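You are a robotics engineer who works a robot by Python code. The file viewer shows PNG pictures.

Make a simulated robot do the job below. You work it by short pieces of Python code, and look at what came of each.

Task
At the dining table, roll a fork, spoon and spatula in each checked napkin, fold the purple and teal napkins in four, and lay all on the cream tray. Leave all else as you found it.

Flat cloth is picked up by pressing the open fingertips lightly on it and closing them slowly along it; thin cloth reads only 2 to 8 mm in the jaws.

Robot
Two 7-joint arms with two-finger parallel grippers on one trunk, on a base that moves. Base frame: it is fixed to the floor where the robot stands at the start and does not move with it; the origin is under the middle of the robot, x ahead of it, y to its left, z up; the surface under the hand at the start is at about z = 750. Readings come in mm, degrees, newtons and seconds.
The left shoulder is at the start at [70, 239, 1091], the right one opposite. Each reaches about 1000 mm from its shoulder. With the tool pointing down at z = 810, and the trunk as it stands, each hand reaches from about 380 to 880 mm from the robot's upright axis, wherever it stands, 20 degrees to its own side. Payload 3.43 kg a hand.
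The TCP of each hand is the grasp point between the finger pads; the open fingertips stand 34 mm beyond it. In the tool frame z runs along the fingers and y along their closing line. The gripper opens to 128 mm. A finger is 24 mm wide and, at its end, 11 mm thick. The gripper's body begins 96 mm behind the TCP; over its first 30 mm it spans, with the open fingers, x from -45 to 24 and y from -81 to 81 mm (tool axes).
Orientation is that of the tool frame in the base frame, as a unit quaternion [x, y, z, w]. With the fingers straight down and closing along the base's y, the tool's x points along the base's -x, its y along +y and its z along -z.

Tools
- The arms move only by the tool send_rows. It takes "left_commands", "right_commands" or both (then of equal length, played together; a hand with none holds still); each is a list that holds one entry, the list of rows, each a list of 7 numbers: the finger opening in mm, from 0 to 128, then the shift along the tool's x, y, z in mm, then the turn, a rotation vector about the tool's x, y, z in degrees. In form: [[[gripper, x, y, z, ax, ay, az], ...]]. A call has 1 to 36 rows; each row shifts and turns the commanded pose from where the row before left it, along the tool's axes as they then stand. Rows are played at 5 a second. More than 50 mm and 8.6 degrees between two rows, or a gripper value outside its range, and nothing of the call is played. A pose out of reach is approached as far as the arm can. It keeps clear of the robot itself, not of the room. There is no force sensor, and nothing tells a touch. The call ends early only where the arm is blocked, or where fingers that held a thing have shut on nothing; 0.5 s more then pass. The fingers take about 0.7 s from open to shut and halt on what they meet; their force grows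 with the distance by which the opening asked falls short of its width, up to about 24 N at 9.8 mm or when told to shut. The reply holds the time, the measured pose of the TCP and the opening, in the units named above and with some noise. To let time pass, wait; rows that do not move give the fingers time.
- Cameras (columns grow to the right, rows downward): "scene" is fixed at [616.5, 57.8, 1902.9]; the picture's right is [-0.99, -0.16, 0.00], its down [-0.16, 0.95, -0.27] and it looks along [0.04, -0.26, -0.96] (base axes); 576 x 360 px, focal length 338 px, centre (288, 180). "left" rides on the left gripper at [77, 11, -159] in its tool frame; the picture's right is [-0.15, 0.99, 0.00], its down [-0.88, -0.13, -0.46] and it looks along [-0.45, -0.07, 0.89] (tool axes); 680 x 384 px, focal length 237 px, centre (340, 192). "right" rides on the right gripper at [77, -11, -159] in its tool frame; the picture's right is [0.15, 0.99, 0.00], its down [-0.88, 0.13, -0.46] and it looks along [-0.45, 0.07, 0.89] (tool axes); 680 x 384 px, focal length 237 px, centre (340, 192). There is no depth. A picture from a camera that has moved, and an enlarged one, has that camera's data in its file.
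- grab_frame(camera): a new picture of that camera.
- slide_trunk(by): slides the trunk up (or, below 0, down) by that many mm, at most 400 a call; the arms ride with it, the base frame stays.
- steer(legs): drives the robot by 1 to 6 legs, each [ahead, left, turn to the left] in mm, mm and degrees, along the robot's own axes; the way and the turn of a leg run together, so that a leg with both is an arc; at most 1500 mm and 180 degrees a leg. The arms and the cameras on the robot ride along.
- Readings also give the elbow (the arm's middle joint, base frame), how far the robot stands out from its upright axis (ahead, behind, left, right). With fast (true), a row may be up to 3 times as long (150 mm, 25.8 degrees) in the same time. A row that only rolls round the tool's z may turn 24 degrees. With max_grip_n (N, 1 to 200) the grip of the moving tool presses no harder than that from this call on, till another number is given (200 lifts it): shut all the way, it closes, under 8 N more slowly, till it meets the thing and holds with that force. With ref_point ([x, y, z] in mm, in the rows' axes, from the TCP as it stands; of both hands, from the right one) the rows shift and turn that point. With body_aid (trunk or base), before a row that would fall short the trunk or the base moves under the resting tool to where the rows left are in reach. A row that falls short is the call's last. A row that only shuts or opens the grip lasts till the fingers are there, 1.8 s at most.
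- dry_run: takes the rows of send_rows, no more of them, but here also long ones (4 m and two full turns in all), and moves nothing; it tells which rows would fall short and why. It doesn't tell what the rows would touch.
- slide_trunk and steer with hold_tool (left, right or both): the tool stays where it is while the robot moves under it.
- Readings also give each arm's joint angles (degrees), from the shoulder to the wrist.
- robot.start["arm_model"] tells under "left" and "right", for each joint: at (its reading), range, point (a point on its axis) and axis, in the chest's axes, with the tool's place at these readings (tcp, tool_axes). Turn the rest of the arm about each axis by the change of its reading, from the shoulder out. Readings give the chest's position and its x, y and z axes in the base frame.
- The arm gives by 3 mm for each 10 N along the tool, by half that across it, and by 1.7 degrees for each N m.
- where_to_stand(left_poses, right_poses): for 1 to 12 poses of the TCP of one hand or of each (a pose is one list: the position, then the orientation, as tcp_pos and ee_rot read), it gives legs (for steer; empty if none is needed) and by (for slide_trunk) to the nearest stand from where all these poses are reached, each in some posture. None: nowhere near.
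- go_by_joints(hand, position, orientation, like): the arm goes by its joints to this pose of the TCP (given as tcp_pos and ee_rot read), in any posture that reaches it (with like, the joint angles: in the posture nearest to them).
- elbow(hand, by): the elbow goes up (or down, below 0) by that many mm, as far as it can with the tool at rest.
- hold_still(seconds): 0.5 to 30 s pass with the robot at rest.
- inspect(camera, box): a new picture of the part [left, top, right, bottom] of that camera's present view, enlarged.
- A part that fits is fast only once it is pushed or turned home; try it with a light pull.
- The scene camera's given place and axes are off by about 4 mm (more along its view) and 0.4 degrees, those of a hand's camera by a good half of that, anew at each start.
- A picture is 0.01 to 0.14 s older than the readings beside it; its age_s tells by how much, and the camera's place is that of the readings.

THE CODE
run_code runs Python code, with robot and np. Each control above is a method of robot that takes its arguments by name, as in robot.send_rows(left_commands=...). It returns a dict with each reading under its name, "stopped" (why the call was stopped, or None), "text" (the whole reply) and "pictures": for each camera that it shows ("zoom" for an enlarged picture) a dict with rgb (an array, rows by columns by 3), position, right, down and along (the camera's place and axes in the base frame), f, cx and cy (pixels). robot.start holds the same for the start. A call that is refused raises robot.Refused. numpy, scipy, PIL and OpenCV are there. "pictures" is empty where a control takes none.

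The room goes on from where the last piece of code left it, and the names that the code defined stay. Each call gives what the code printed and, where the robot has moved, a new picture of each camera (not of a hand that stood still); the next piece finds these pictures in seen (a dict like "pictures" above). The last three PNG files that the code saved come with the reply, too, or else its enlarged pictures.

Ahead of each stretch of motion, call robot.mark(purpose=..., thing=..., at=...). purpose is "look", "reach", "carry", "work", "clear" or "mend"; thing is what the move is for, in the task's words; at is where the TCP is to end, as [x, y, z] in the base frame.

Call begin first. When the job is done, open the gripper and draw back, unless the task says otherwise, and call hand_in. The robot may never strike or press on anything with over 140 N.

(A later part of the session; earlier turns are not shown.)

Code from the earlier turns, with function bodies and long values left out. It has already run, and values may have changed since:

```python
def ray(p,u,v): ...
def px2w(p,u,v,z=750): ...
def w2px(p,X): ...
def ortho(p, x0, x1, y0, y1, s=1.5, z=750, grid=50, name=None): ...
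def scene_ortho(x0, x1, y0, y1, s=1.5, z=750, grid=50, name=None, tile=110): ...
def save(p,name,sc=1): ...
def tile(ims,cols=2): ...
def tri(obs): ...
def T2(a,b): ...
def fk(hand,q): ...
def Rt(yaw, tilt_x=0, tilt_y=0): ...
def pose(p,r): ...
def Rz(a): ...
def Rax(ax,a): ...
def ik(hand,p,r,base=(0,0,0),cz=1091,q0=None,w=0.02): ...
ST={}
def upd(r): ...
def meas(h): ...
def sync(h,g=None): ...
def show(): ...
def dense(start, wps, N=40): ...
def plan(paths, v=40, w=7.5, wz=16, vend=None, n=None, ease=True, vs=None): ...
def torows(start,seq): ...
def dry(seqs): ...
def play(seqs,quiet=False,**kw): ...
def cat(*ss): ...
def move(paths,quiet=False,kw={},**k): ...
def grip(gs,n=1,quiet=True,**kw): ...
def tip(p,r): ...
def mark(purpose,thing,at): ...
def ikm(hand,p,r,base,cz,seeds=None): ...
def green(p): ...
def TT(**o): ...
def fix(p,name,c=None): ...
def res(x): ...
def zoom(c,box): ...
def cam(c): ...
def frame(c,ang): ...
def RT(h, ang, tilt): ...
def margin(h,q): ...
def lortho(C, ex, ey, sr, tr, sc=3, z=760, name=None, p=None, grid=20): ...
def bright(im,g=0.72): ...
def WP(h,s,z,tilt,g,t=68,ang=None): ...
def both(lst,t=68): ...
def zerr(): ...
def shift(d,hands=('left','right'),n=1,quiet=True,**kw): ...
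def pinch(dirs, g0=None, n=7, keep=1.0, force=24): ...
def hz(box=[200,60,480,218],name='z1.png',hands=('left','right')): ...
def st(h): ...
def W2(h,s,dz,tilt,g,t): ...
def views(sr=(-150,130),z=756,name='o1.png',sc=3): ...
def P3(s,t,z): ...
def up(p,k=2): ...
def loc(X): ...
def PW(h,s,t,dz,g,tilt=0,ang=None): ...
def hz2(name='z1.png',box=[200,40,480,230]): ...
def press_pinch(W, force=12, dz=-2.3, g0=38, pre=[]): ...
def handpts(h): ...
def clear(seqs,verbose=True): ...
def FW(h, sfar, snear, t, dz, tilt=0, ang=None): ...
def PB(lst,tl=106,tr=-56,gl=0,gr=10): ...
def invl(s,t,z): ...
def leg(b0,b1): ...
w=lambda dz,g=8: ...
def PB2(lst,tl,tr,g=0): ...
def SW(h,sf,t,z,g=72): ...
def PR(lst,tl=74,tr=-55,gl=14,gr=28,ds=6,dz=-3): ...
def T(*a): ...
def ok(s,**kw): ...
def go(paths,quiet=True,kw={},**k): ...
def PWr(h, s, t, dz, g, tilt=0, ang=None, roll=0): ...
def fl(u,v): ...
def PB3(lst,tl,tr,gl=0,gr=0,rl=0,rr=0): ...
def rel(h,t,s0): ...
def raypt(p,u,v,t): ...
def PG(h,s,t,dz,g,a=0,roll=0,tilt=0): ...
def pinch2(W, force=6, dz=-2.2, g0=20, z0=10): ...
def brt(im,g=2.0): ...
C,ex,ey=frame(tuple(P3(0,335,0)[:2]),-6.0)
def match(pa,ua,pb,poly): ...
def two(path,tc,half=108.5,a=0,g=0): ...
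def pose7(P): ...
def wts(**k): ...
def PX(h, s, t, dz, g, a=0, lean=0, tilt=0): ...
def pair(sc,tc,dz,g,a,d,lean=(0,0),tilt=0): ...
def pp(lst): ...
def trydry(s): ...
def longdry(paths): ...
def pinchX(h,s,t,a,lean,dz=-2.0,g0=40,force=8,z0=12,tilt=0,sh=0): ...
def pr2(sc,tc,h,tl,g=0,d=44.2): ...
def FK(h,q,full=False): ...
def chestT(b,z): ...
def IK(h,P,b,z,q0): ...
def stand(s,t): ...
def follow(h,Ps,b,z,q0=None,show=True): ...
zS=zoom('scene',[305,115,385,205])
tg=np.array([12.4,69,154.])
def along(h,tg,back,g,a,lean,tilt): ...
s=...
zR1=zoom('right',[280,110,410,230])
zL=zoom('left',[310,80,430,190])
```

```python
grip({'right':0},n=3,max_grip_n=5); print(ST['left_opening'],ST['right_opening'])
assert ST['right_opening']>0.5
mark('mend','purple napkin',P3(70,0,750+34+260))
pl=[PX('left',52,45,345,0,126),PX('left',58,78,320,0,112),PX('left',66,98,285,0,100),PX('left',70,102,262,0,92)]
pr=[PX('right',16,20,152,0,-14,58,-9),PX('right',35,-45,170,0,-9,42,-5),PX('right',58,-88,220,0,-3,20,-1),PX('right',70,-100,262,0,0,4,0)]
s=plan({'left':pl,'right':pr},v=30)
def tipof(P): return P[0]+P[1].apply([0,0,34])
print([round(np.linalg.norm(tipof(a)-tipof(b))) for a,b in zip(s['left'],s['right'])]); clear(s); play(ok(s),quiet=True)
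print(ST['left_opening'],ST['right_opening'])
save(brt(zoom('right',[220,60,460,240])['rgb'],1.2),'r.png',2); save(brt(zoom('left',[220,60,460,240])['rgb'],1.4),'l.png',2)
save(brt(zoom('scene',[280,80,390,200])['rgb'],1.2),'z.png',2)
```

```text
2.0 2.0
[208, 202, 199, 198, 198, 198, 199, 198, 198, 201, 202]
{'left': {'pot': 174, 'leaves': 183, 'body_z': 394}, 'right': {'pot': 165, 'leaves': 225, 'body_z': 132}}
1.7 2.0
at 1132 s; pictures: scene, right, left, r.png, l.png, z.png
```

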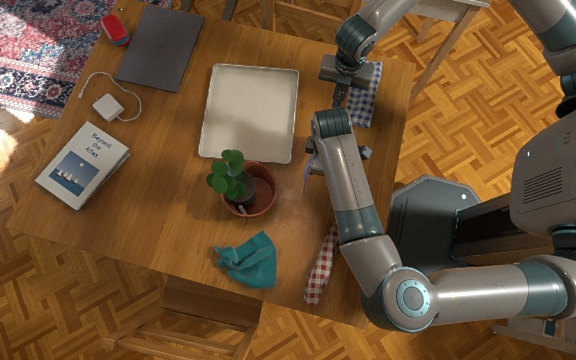

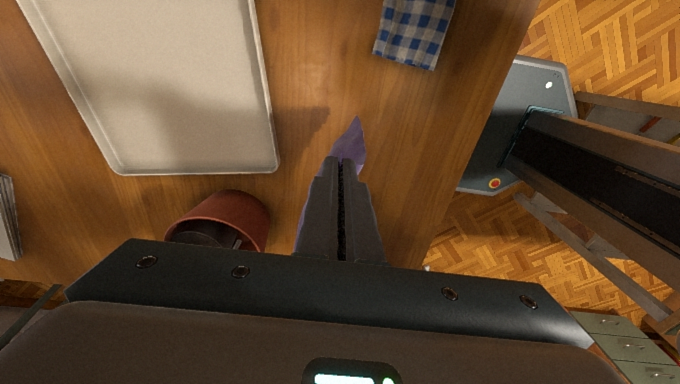

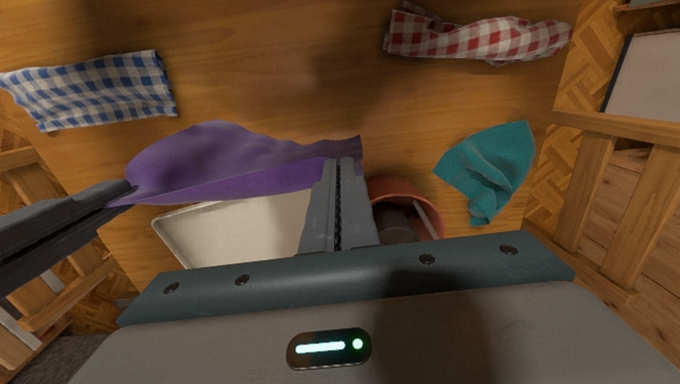

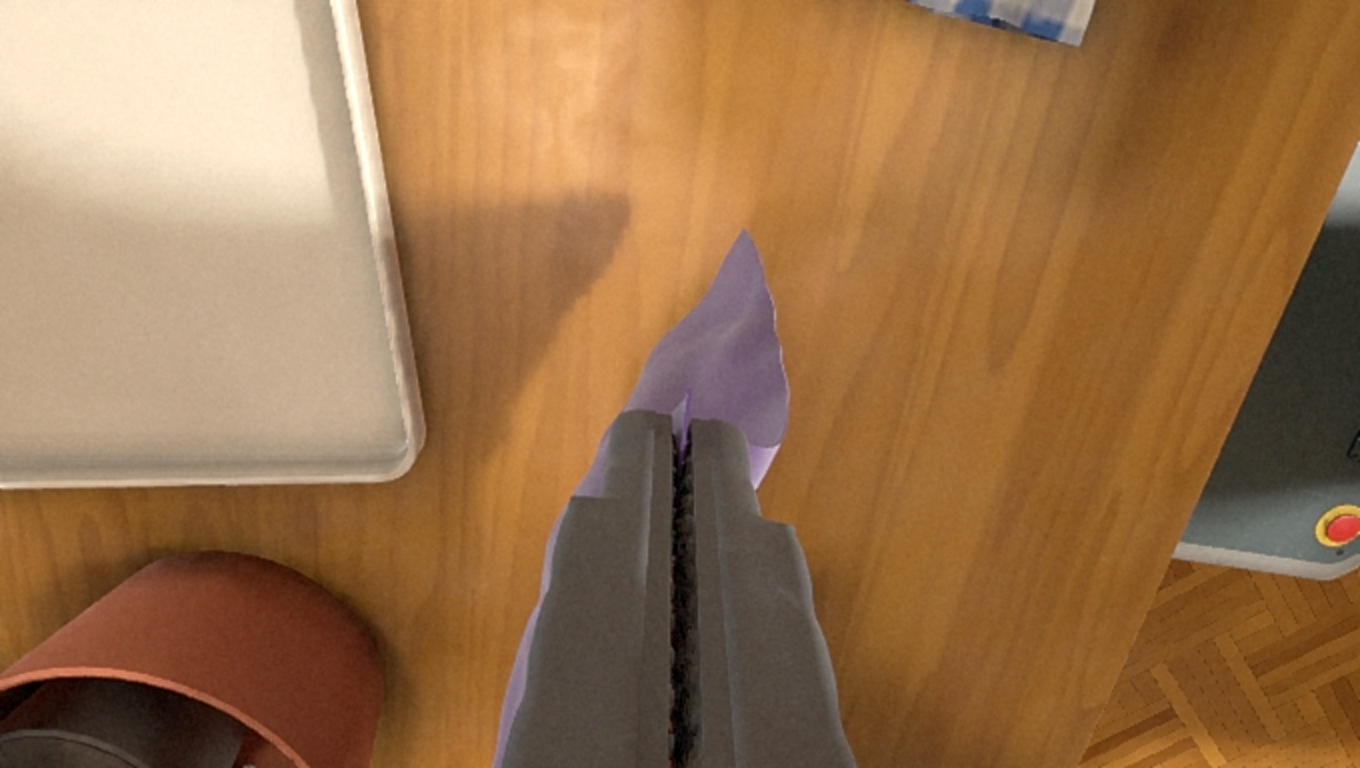

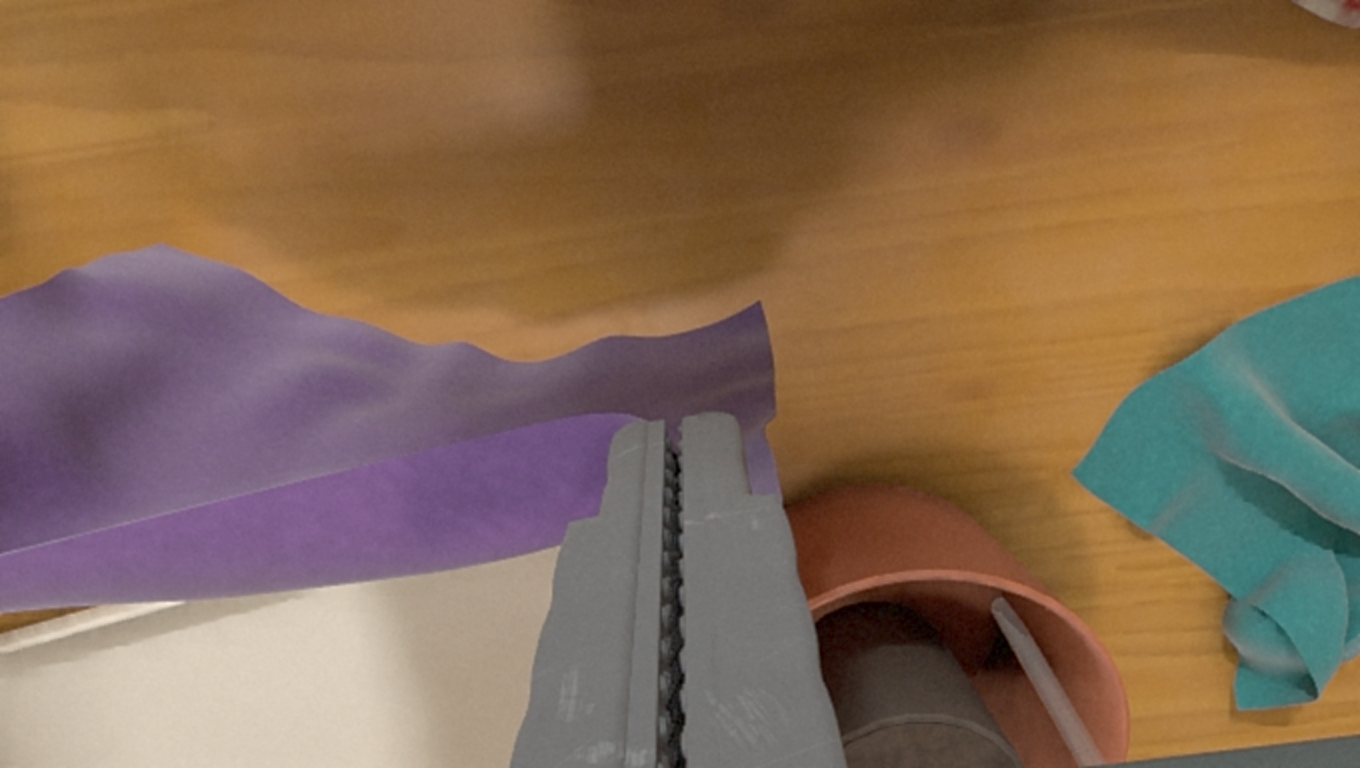

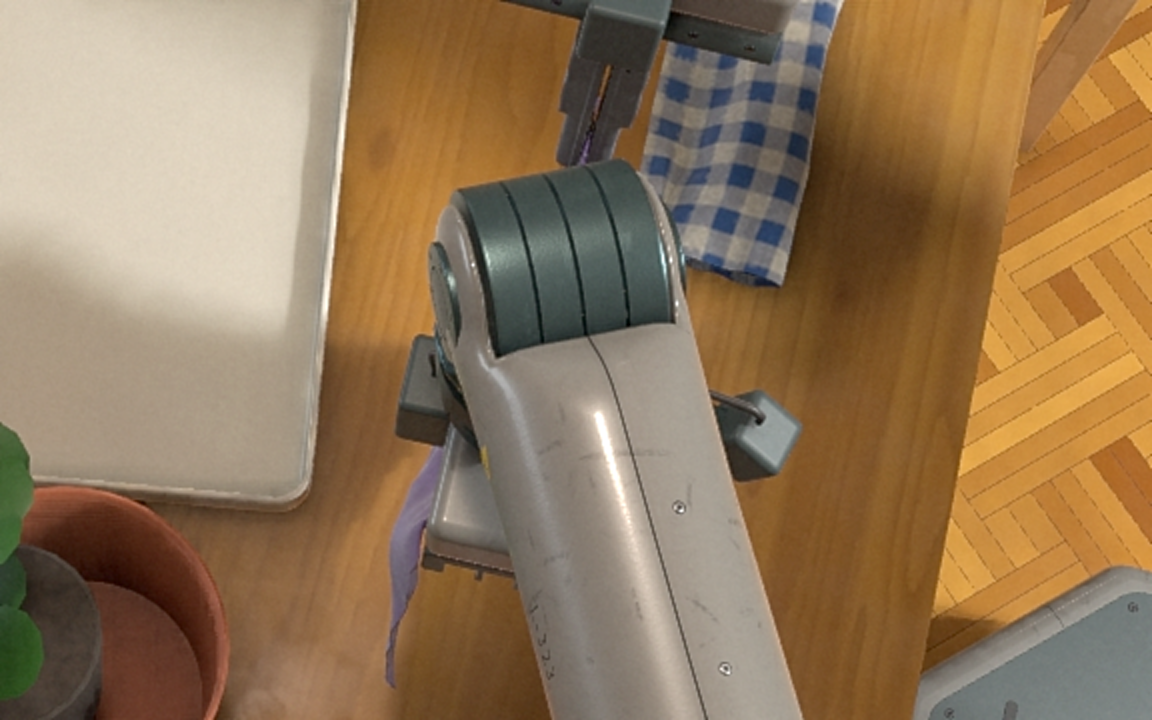

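```python
mark('mend','purple napkin',P3(-125,0,750+34+14))
arc=[(112,240,0),(80,224,5),(14,203,11),(-50,154,17),(-98,85,22),(-117,30,24),(-125,14,24)]
def two2(arc,tc=-10):
    # the left hand closes along t, so its lean is the tilt toward me
    return {'left':[PX('left',s_-2,tc+102,h_+3,0,92,tl*0.8) for s_,h_,tl in arc],'right':[PX('right',s_,tc-101,h_,0,0,2,tl) for s_,h_,tl in arc]}
s=plan(two2(arc),v=22); clear(s); play(ok(s),quiet=True)
print(ST['left_opening'],ST['right_opening'])
_=lortho(C,ex,ey,(-200,180),(-200,200),2.4,752,name='o.png')
hz2('z1.png',[220,70,460,250])
```

```text
{'left': {'pot': 137, 'leaves': 147, 'body_z': 133}, 'right': {'pot': 239, 'leaves': 221, 'body_z': 96}}
1.7 2.0
at 1137 s; pictures: scene, right, left, o.png, z1.png
```

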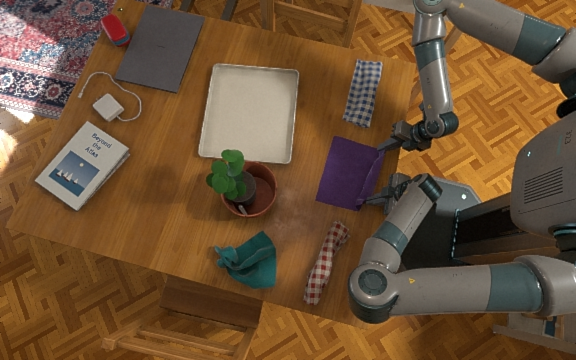

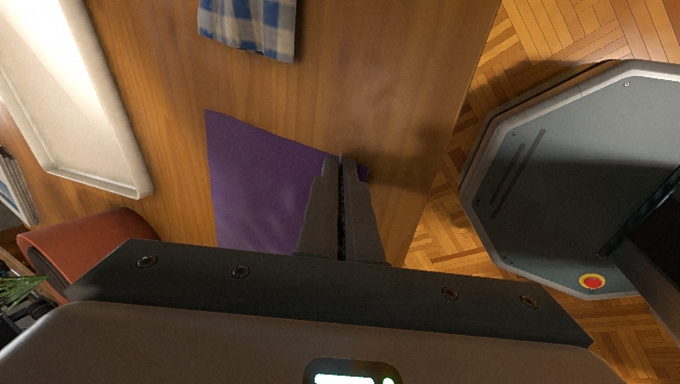

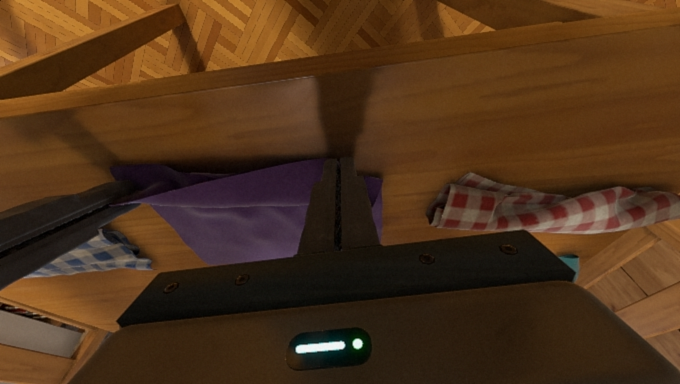

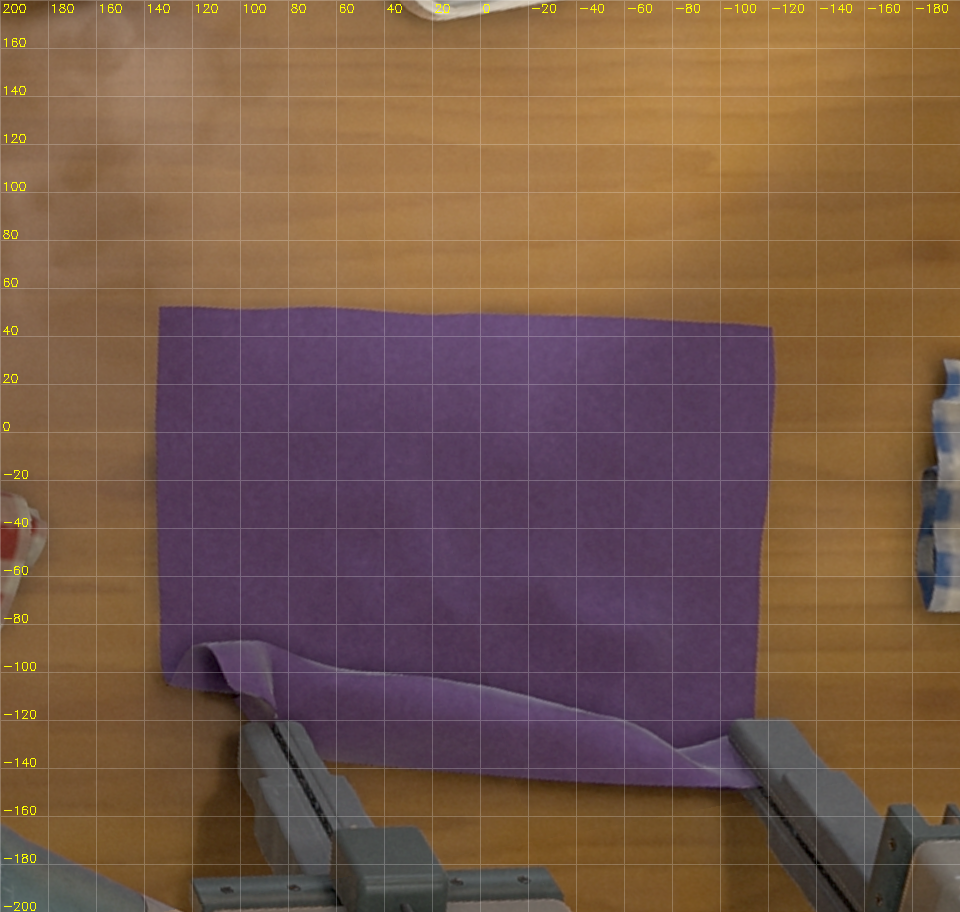

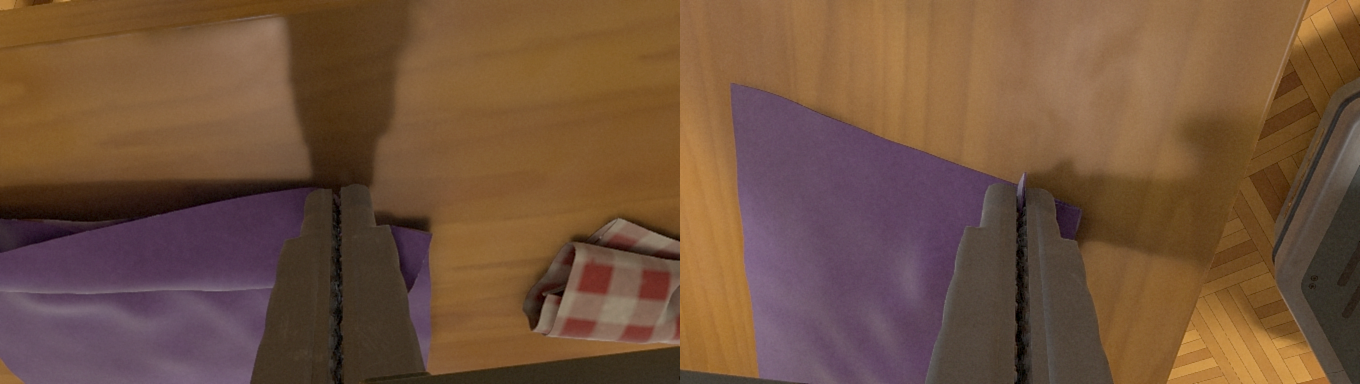

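```python
mark('mend','purple napkin',P3(-183,0,750+34+14))
s=plan({'left':[PX('left',-160,96,24,0,92,16),PX('left',-188,100,17,0,92,14)],'right':[PX('right',-155,-107,20,0,0,2,18),PX('right',-180,-103,14,0,0,2,16)]},v=14); play(ok(s),quiet=True)
_=lortho(C,ex,ey,(-240,100),(-200,200),2.4,752,name='o.png')
hz2('z1.png',[220,70,460,250])
```

```text
at 1139 s; pictures: scene, right, left, o.png, z1.png
```

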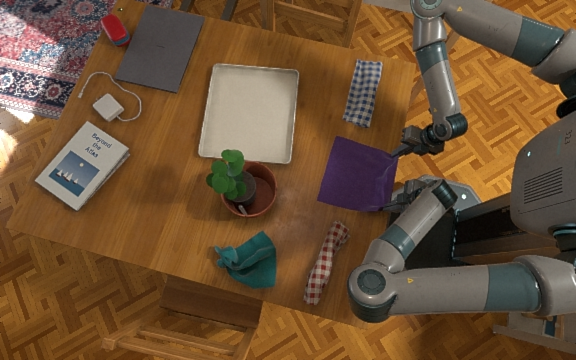

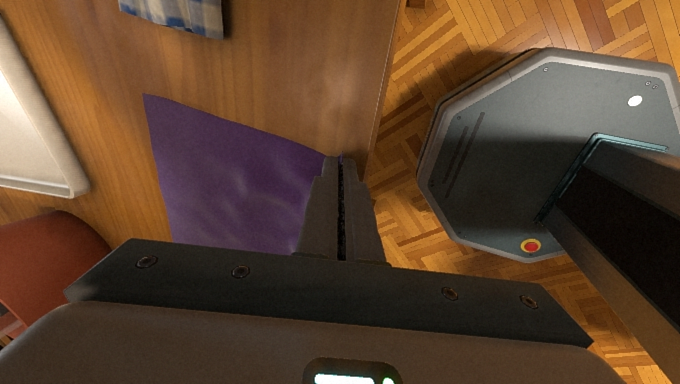

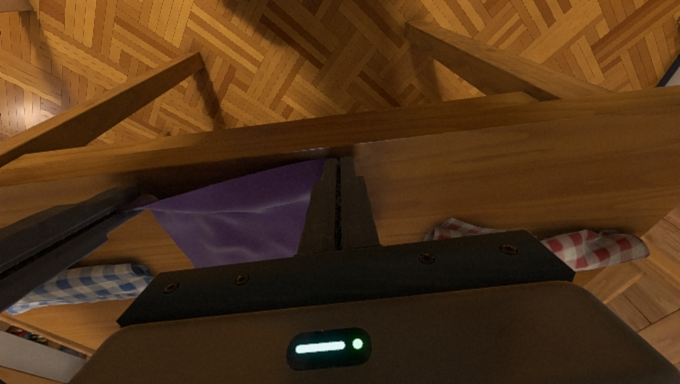

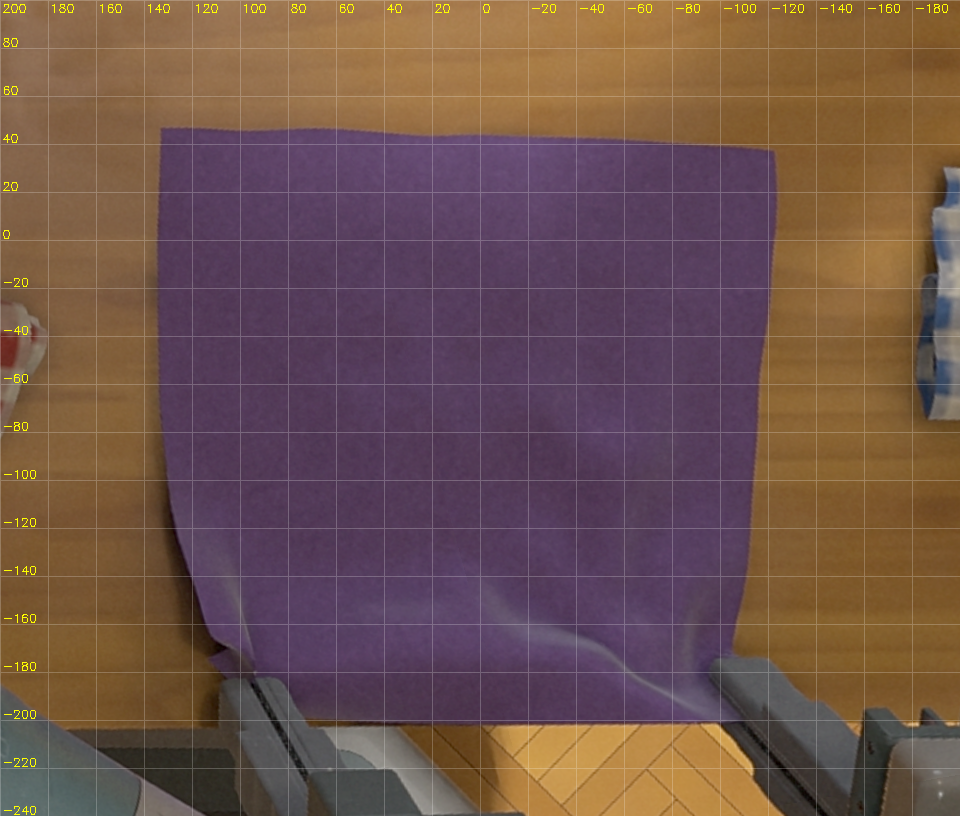

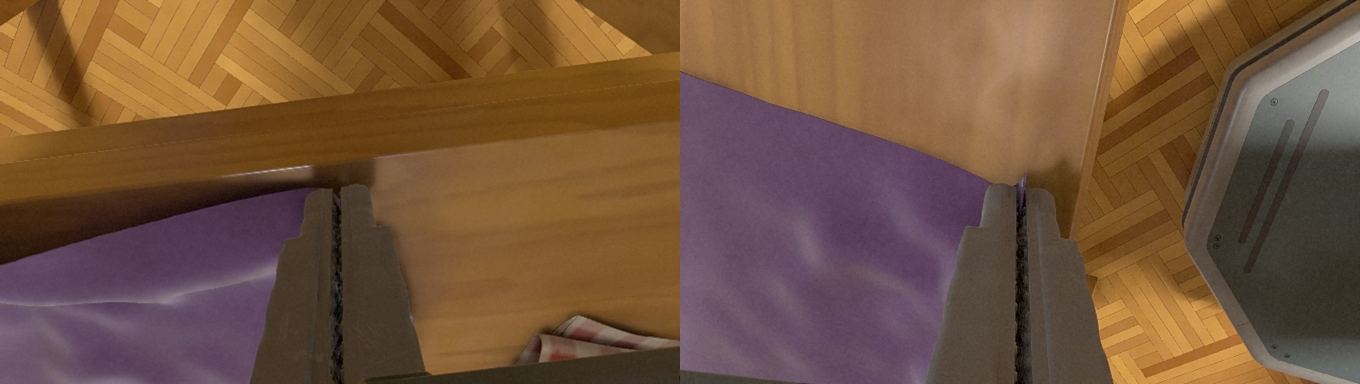

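```python
mark('reach','purple napkin',P3(-80,113,750+34))
s=plan({'left':[PX('left',-189,103,19,30,92,14)],'right':[PX('right',-185,-103,17,30,0,2,16)]},n=3); play(ok(s),quiet=True)
s=plan({'left':[PX('left',-190,106,45,34,88,12),PX('left',-140,112,60,38,45,4),PX('left',-82,116,34,38,-2,0)],'right':[PX('right',-188,-103,45,34,0,2,14),PX('right',-140,-102,56,38,-1,0,6),PX('right',-87,-100,34,38,-2,0,0)]},v=30); clear(s); play(ok(s),quiet=True)
views((-230,70),752,'o1.png',3)
_=lortho(C,ex,ey,(-240,100),(-200,200),2.4,752,name='o.png')
```

```text
{'left': {'pot': 181, 'leaves': 261, 'body_z': 156}, 'right': {'pot': 282, 'leaves': 323, 'body_z': 135}}
at 1143 s; pictures: scene, right, left, o1.png, o.png
```

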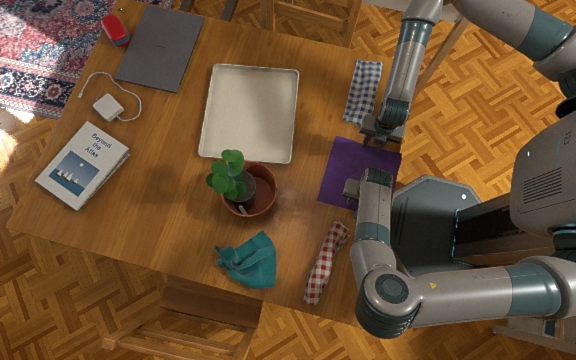

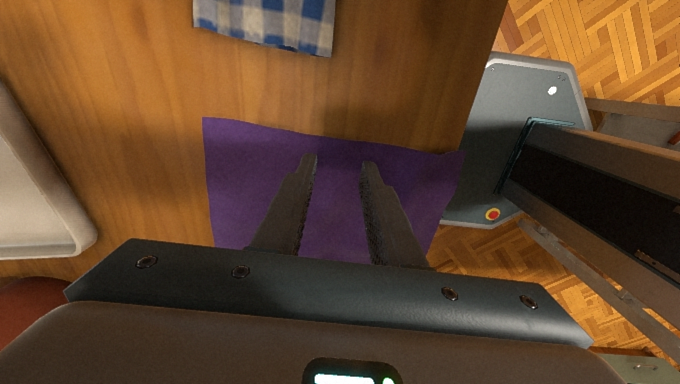

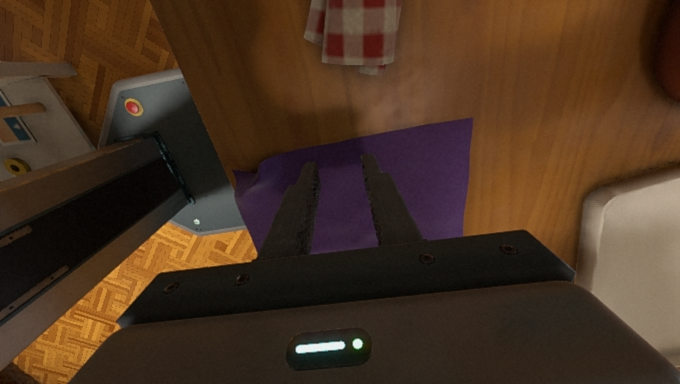

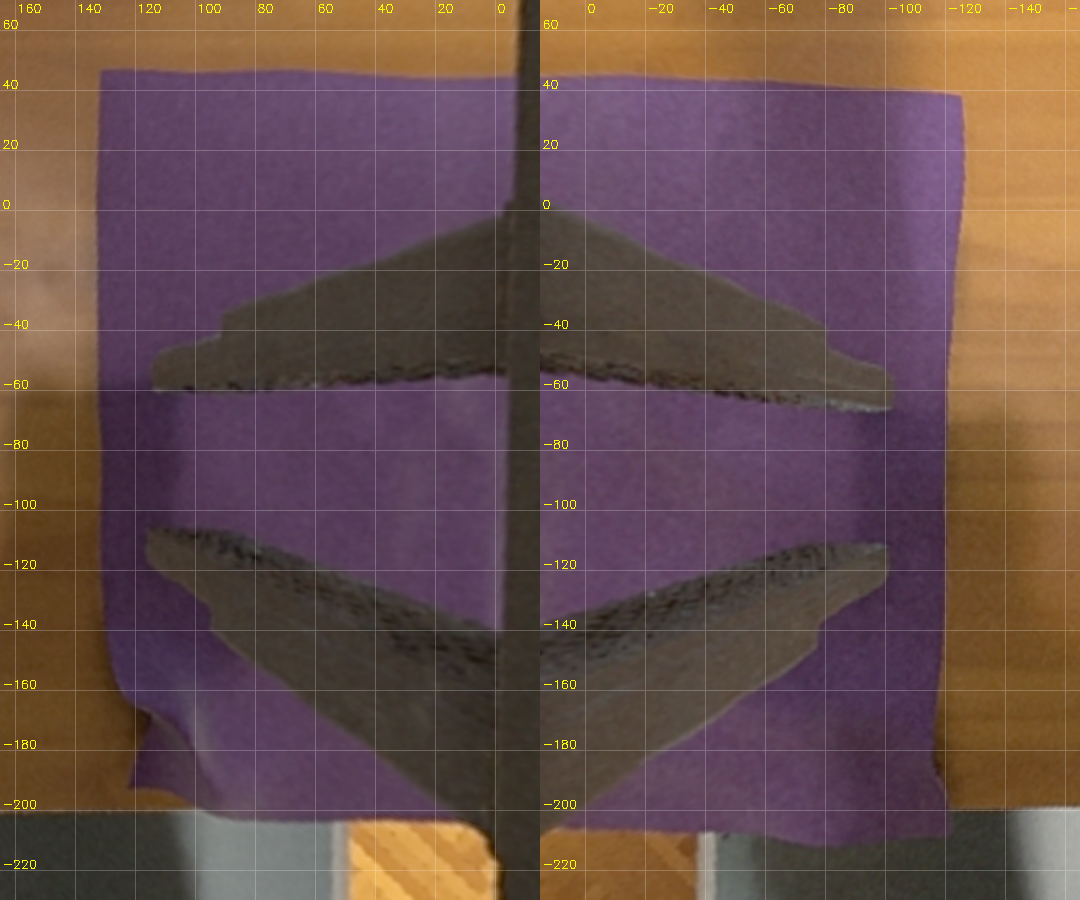

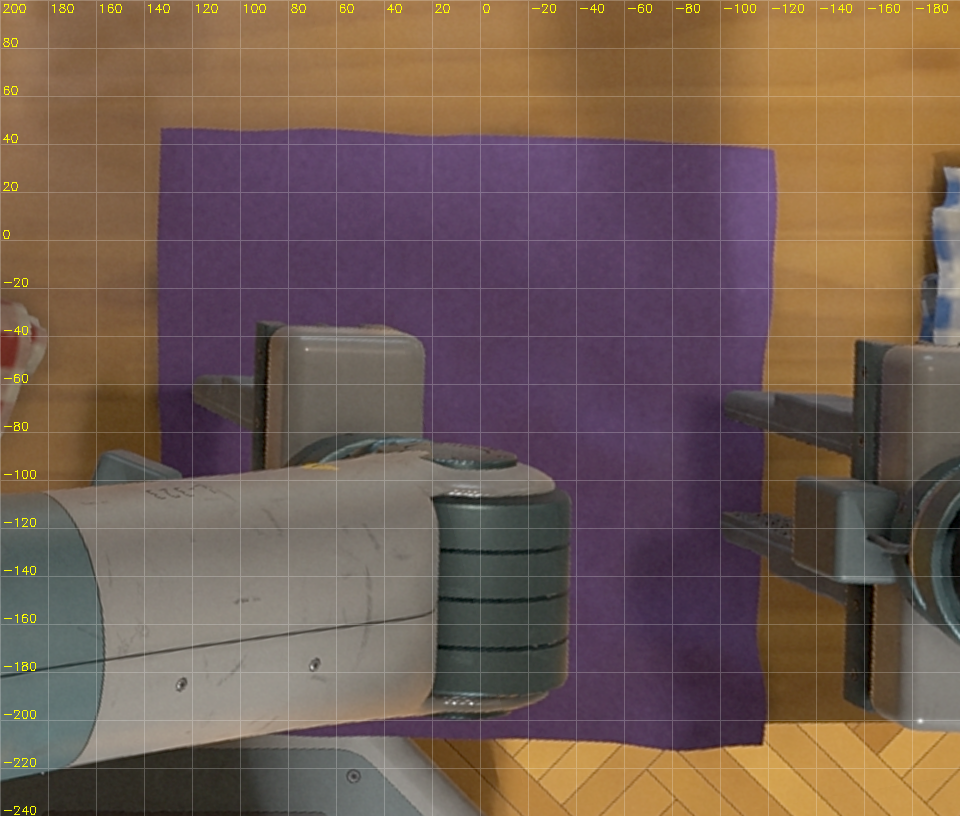

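```python
b=ST['robot x, y, heading']; z=ST['chest position'][2]; print(b,z)
lay=[(-160,125,0),(-150,104,3),(-110,80,10),(-70,48,20),(-42,22,28)]
for a in (90,-90):
  for sg in (1,-1):
    K=[pair(-83,5,0,0,-2,114.5),pair(-83,5,130,0,-2,114.5),pair(-90,-70*sg,135,0,a/2,114.5)]+[pair(-96,sg*t_,h_,0,a,114.5,(0,0),-tl*sg*np.sign(a)) for t_,h_,tl in lay]
    print(a,sg,longdry(pp(K))[:230])
path=[(-100,120,10),(-215,75,35),(-245,10,50),(-225,-18,55),(-203,1,55),(-185,45,45),(-140,95,20),(-75,115,0),(-20,85,-15),(5,40,-26),(12,18,-30)]
for tc in (-84,84):
  for z_ in (1190,1250,1290,1330):
    for h,dt in (('left',50),('right',-50)):
        o=follow(h,[PX(h,s_,tc+dt,h_,30,0,5,tl) for s_,h_,tl in path],b,z_,show=False); print(tc,z_,h,[x[0] for x in o],o[3][1:])
```

```text
[-79.8, -268.7, -6.2] 1191.1
90 1 every row is in reach
90 -1 every row is in reach
-90 1 every row is in reach
-90 -1 every row is in reach
-84 1190 left [0, 7, 31, 36, 24, 0, 0, 0, 0, 0, 0] ([76, -20, -144, 129, 28, -112, 74], 1067)
-84 1190 right [0, 105, 45, 5, 16, 67, 22, 0, 0, 0, 0] ([37, 35, -121, 141, -38, -110, 13], 888)
-84 1250 left [0, 0, 25, 34, 25, 0, 0, 0, 0, 0, 0] ([63, -11, -144, 120, 13, -112, 61], 1039)
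-84 1250 right [0, 65, 0, 0, 0, 19, 2, 0, 0, 0, 0] ([41, 31, -130, 132, -35, -108, 25], 953)
-84 1290 left [0, 0, 0, 0, 0, 0, 0, 0, 0, 0, 0] ([30, 11, -115, 114, -31, -107, 15], 914)
-84 1290 right [0, 33, 0, 0, 0, 0, 0, 0, 0, 0, 0] ([42, 29, -134, 125, -34, -106, 32], 989)
-84 1330 left [0, 0, 0, 0, 0, 0, 0, 0, 0, 0, 3] ([38, 5, -128, 107, -21, -109, 32], 980)
-84 1330 right [0, 0, 0, 0, 0, 0, 0, 0, 0, 0, 0] ([43, 25, -139, 118, -31, -104, 39], 1024)
84 1190 left [0, 107, 48, 8, 19, 70, 24, 0, 0, 0, 0] ([33, 36, -117, 141, -40, -108, 9], 877)
84 1190 right [0, 8, 31, 36, 24, 0, 0, 0, 0, 0, 0] ([75, -20, -144, 129, 28, -112, 74], 1065)
84 1250 left [0, 68, 0, 0, 0, 22, 4, 0, 0, 0, 0] ([40, 32, -129, 133, -36, -108, 24], 949)
84 1250 right [0, 0, 26, 33, 24, 0, 0, 0, 0, 0, 0] ([62, -10, -144, 120, 10, -112, 60], 1031)
84 1290 left [0, 37, 0, 0, 0, 0, 0, 0, 0, 0, 0] ([45, 25, -139, 126, -31, -109, 36], 994)
84 1290 right [0, 0, 21, 18, 14, 0, 0, 0, 0, 0, 0] ([54, -7, -144, 113, 1, -112, 54], 1023)
84 1330 left [0, 3, 0, 0, 0, 0, 0, 0, 0, 0, 0] ([41, 26, -136, 118, -33, -104, 37], 1019)
84 1330 right [0, 0, 0, 0, 0, 0, 0, 0, 0, 0, 5] ([40, 4, -131, 107, -18, -109, 35], 988)
at 1143 s; pictures: scene
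```

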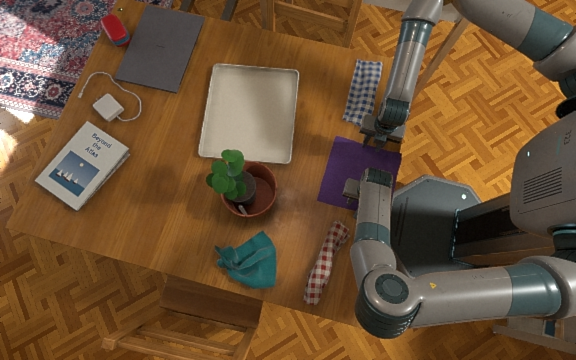

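```python
mark('reach','purple napkin',P3(-80,120,750+34))
pinch2({'left':(-79.5,120,-1.6,0),'right':(-86,-109,-1.6,0)},force=6,dz=-2.4,g0=38,z0=10)
assert ST['left_opening']>1.5 and ST['right_opening']>1.5
mark('work','purple napkin',P3(-96,-160,750+34+128))
D=115.0
K=[pair(-82.7,5.5,22,0,-1.6,D),pair(-82,4,85,0,-1.6,D),pair(-82,-5,128,0,6,D),pair(-88,-75,134,0,48,D),pair(-94,-160,128,0,90,D)]
s=plan(pp(K),vs=[14,22,24,34,34]); clear(s)
print([round(np.linalg.norm(tipof(a)-tipof(b))) for a,b in zip(s['left'],s['right'])])
```

```text
{'left': (np.float64(751.4), np.float64(2.3)), 'right': (np.float64(749.0), np.float64(3.2))} 2.3 2.3
{'left': {'pot': 173, 'leaves': 258, 'body_z': 137}, 'right': {'pot': 278, 'leaves': 267, 'body_z': 134}}
[229, 230, 230, 230, 230, 230, 230, 227, 223, 221, 222, 226, 229, 225, 223, 223, 225, 228, 230]
at 1149 s; pictures: scene, right, left
```

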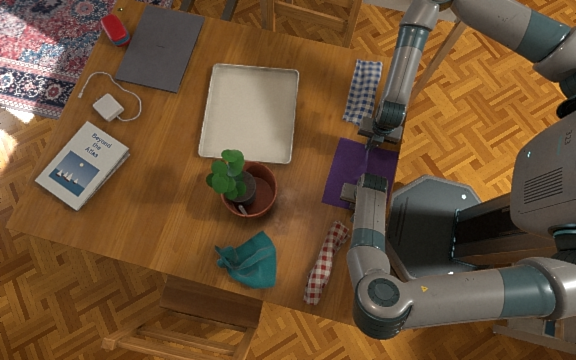

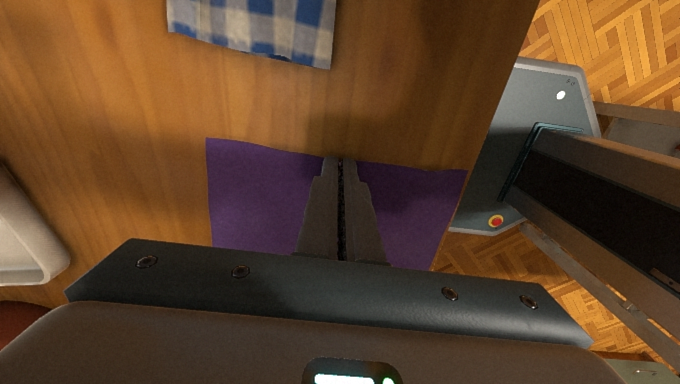

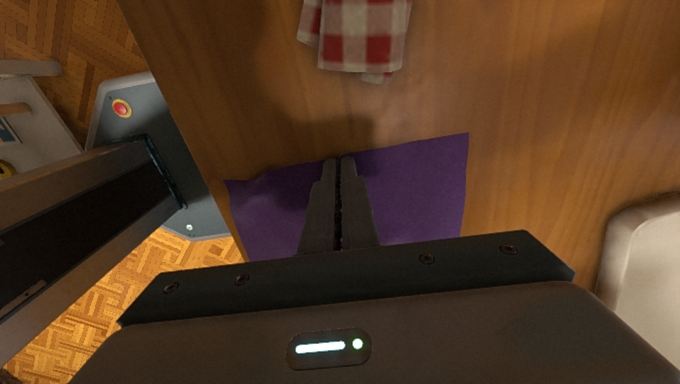

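```python
K=[pair(-82.7,5.5,22,0,-1.6,D),pair(-82,4,85,0,-1.6,D),pair(-82,0,128,0,4,D)]+[pair(-82-13*u,-150*u,136-8*u*u,0,4+86*u,D) for u in (.2,.4,.6,.8,1)]
s=plan(pp(K),vs=[14,22,24,34,34,34,34,34]); play(ok(s),quiet=True)
print(ST['left_opening'],ST['right_opening'])
zl=zoom('left',[280,105,400,185]); zr=zoom('right',[280,105,400,185])
save(brt(zl['rgb'],1.4),'l.png',2); save(bright(zr['rgb']),'r.png',2)
```

```text
2.3 2.3
at 1154 s; pictures: scene, right, left, l.png, r.png
```

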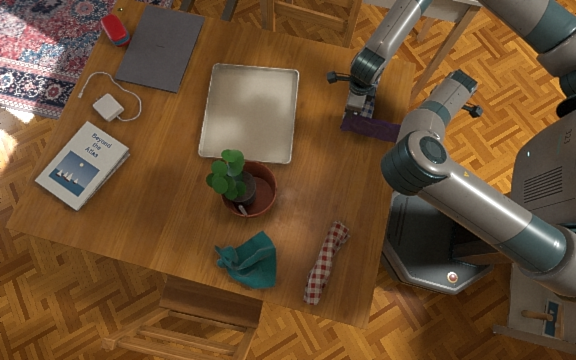

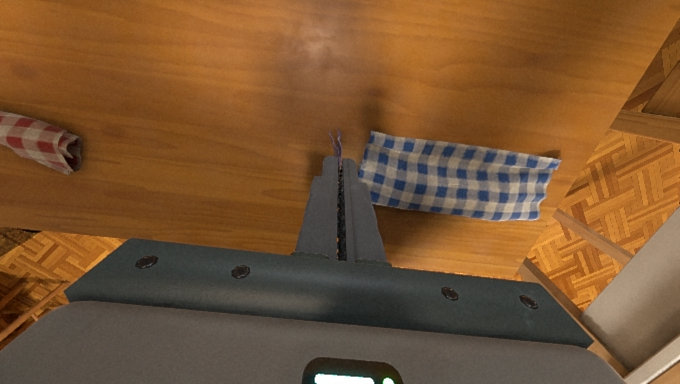

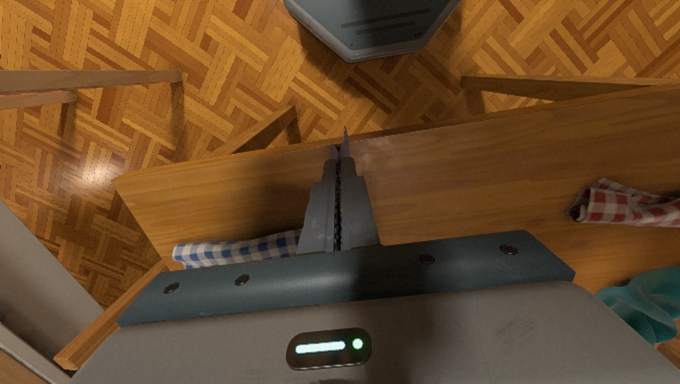

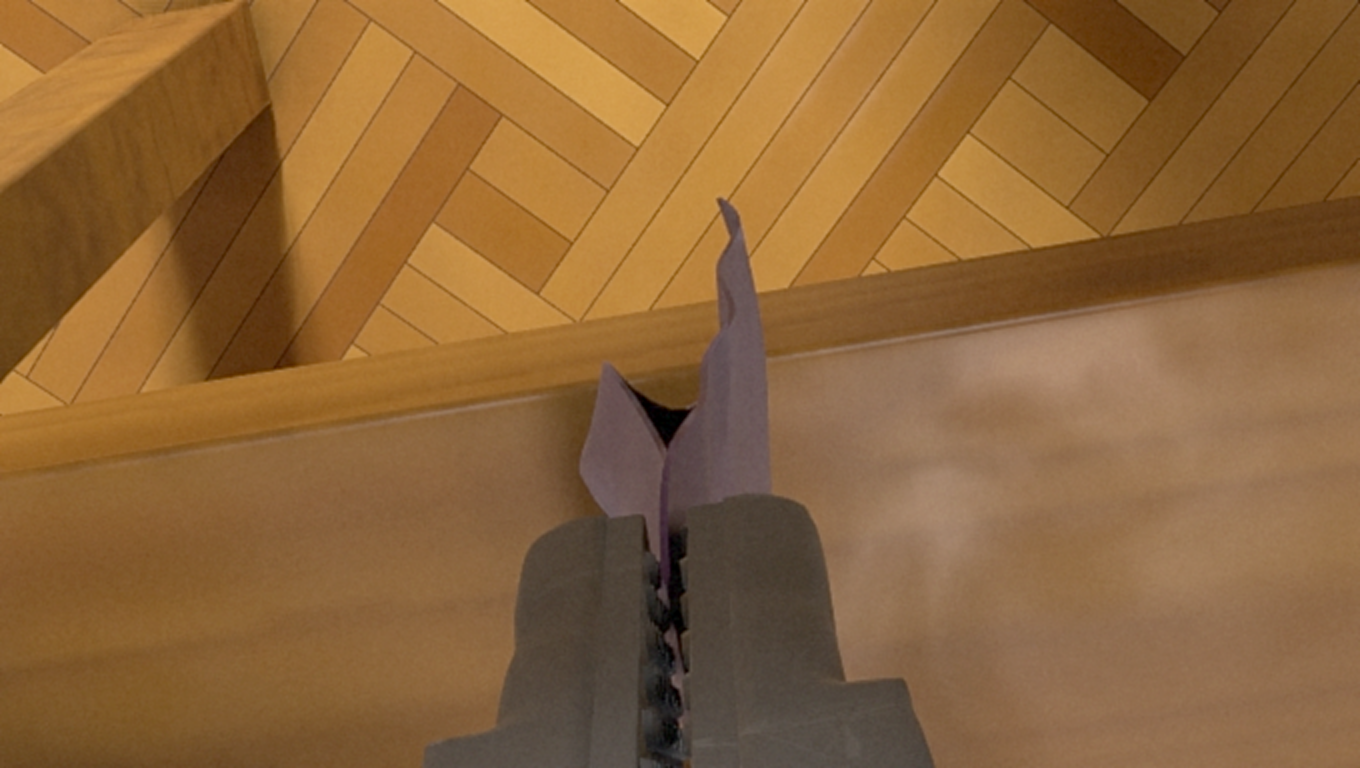

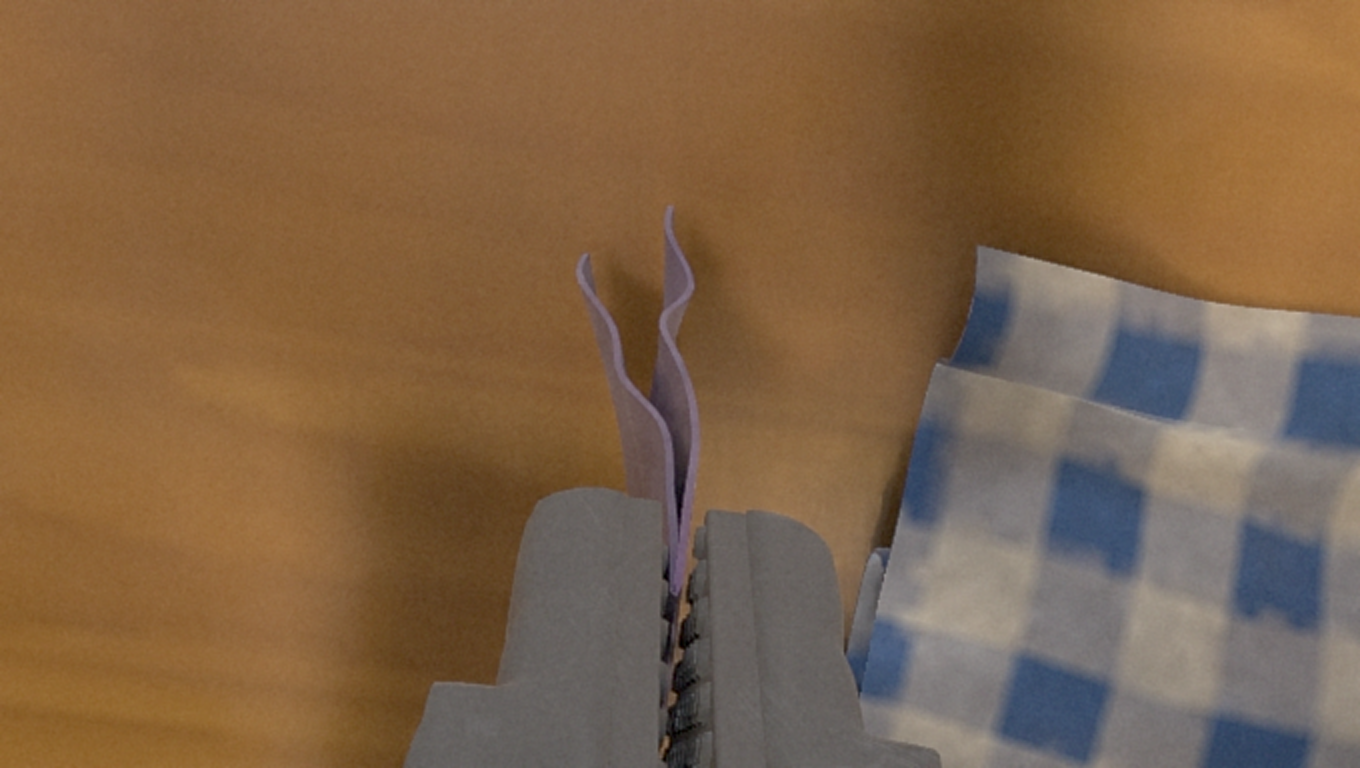

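```python
mark('work','purple napkin',P3(-95,-28,750+34+22))
lay=[(-142,106,-3),(-108,84,-10),(-66,52,-21),(-38,30,-30),(-26,22,-33)]
s=plan(pp([pair(-95,t_,h_,0,90,D,(0,0),tl) for t_,h_,tl in lay]),v=16); play(ok(s),quiet=True)
print(ST['left_opening'],ST['right_opening'])
zl=zoom('left',[220,100,380,190]); zr=zoom('right',[300,100,460,190])
save(brt(zl['rgb'],1.5),'l.png',2); save(bright(zr['rgb']),'r.png',2)
_=lortho(C,ex,ey,(-250,60),(-200,60),3,752,name='o.png')
```

```text
2.3 2.3
at 1158 s; pictures: scene, right, left, l.png, r.png, o.png
```

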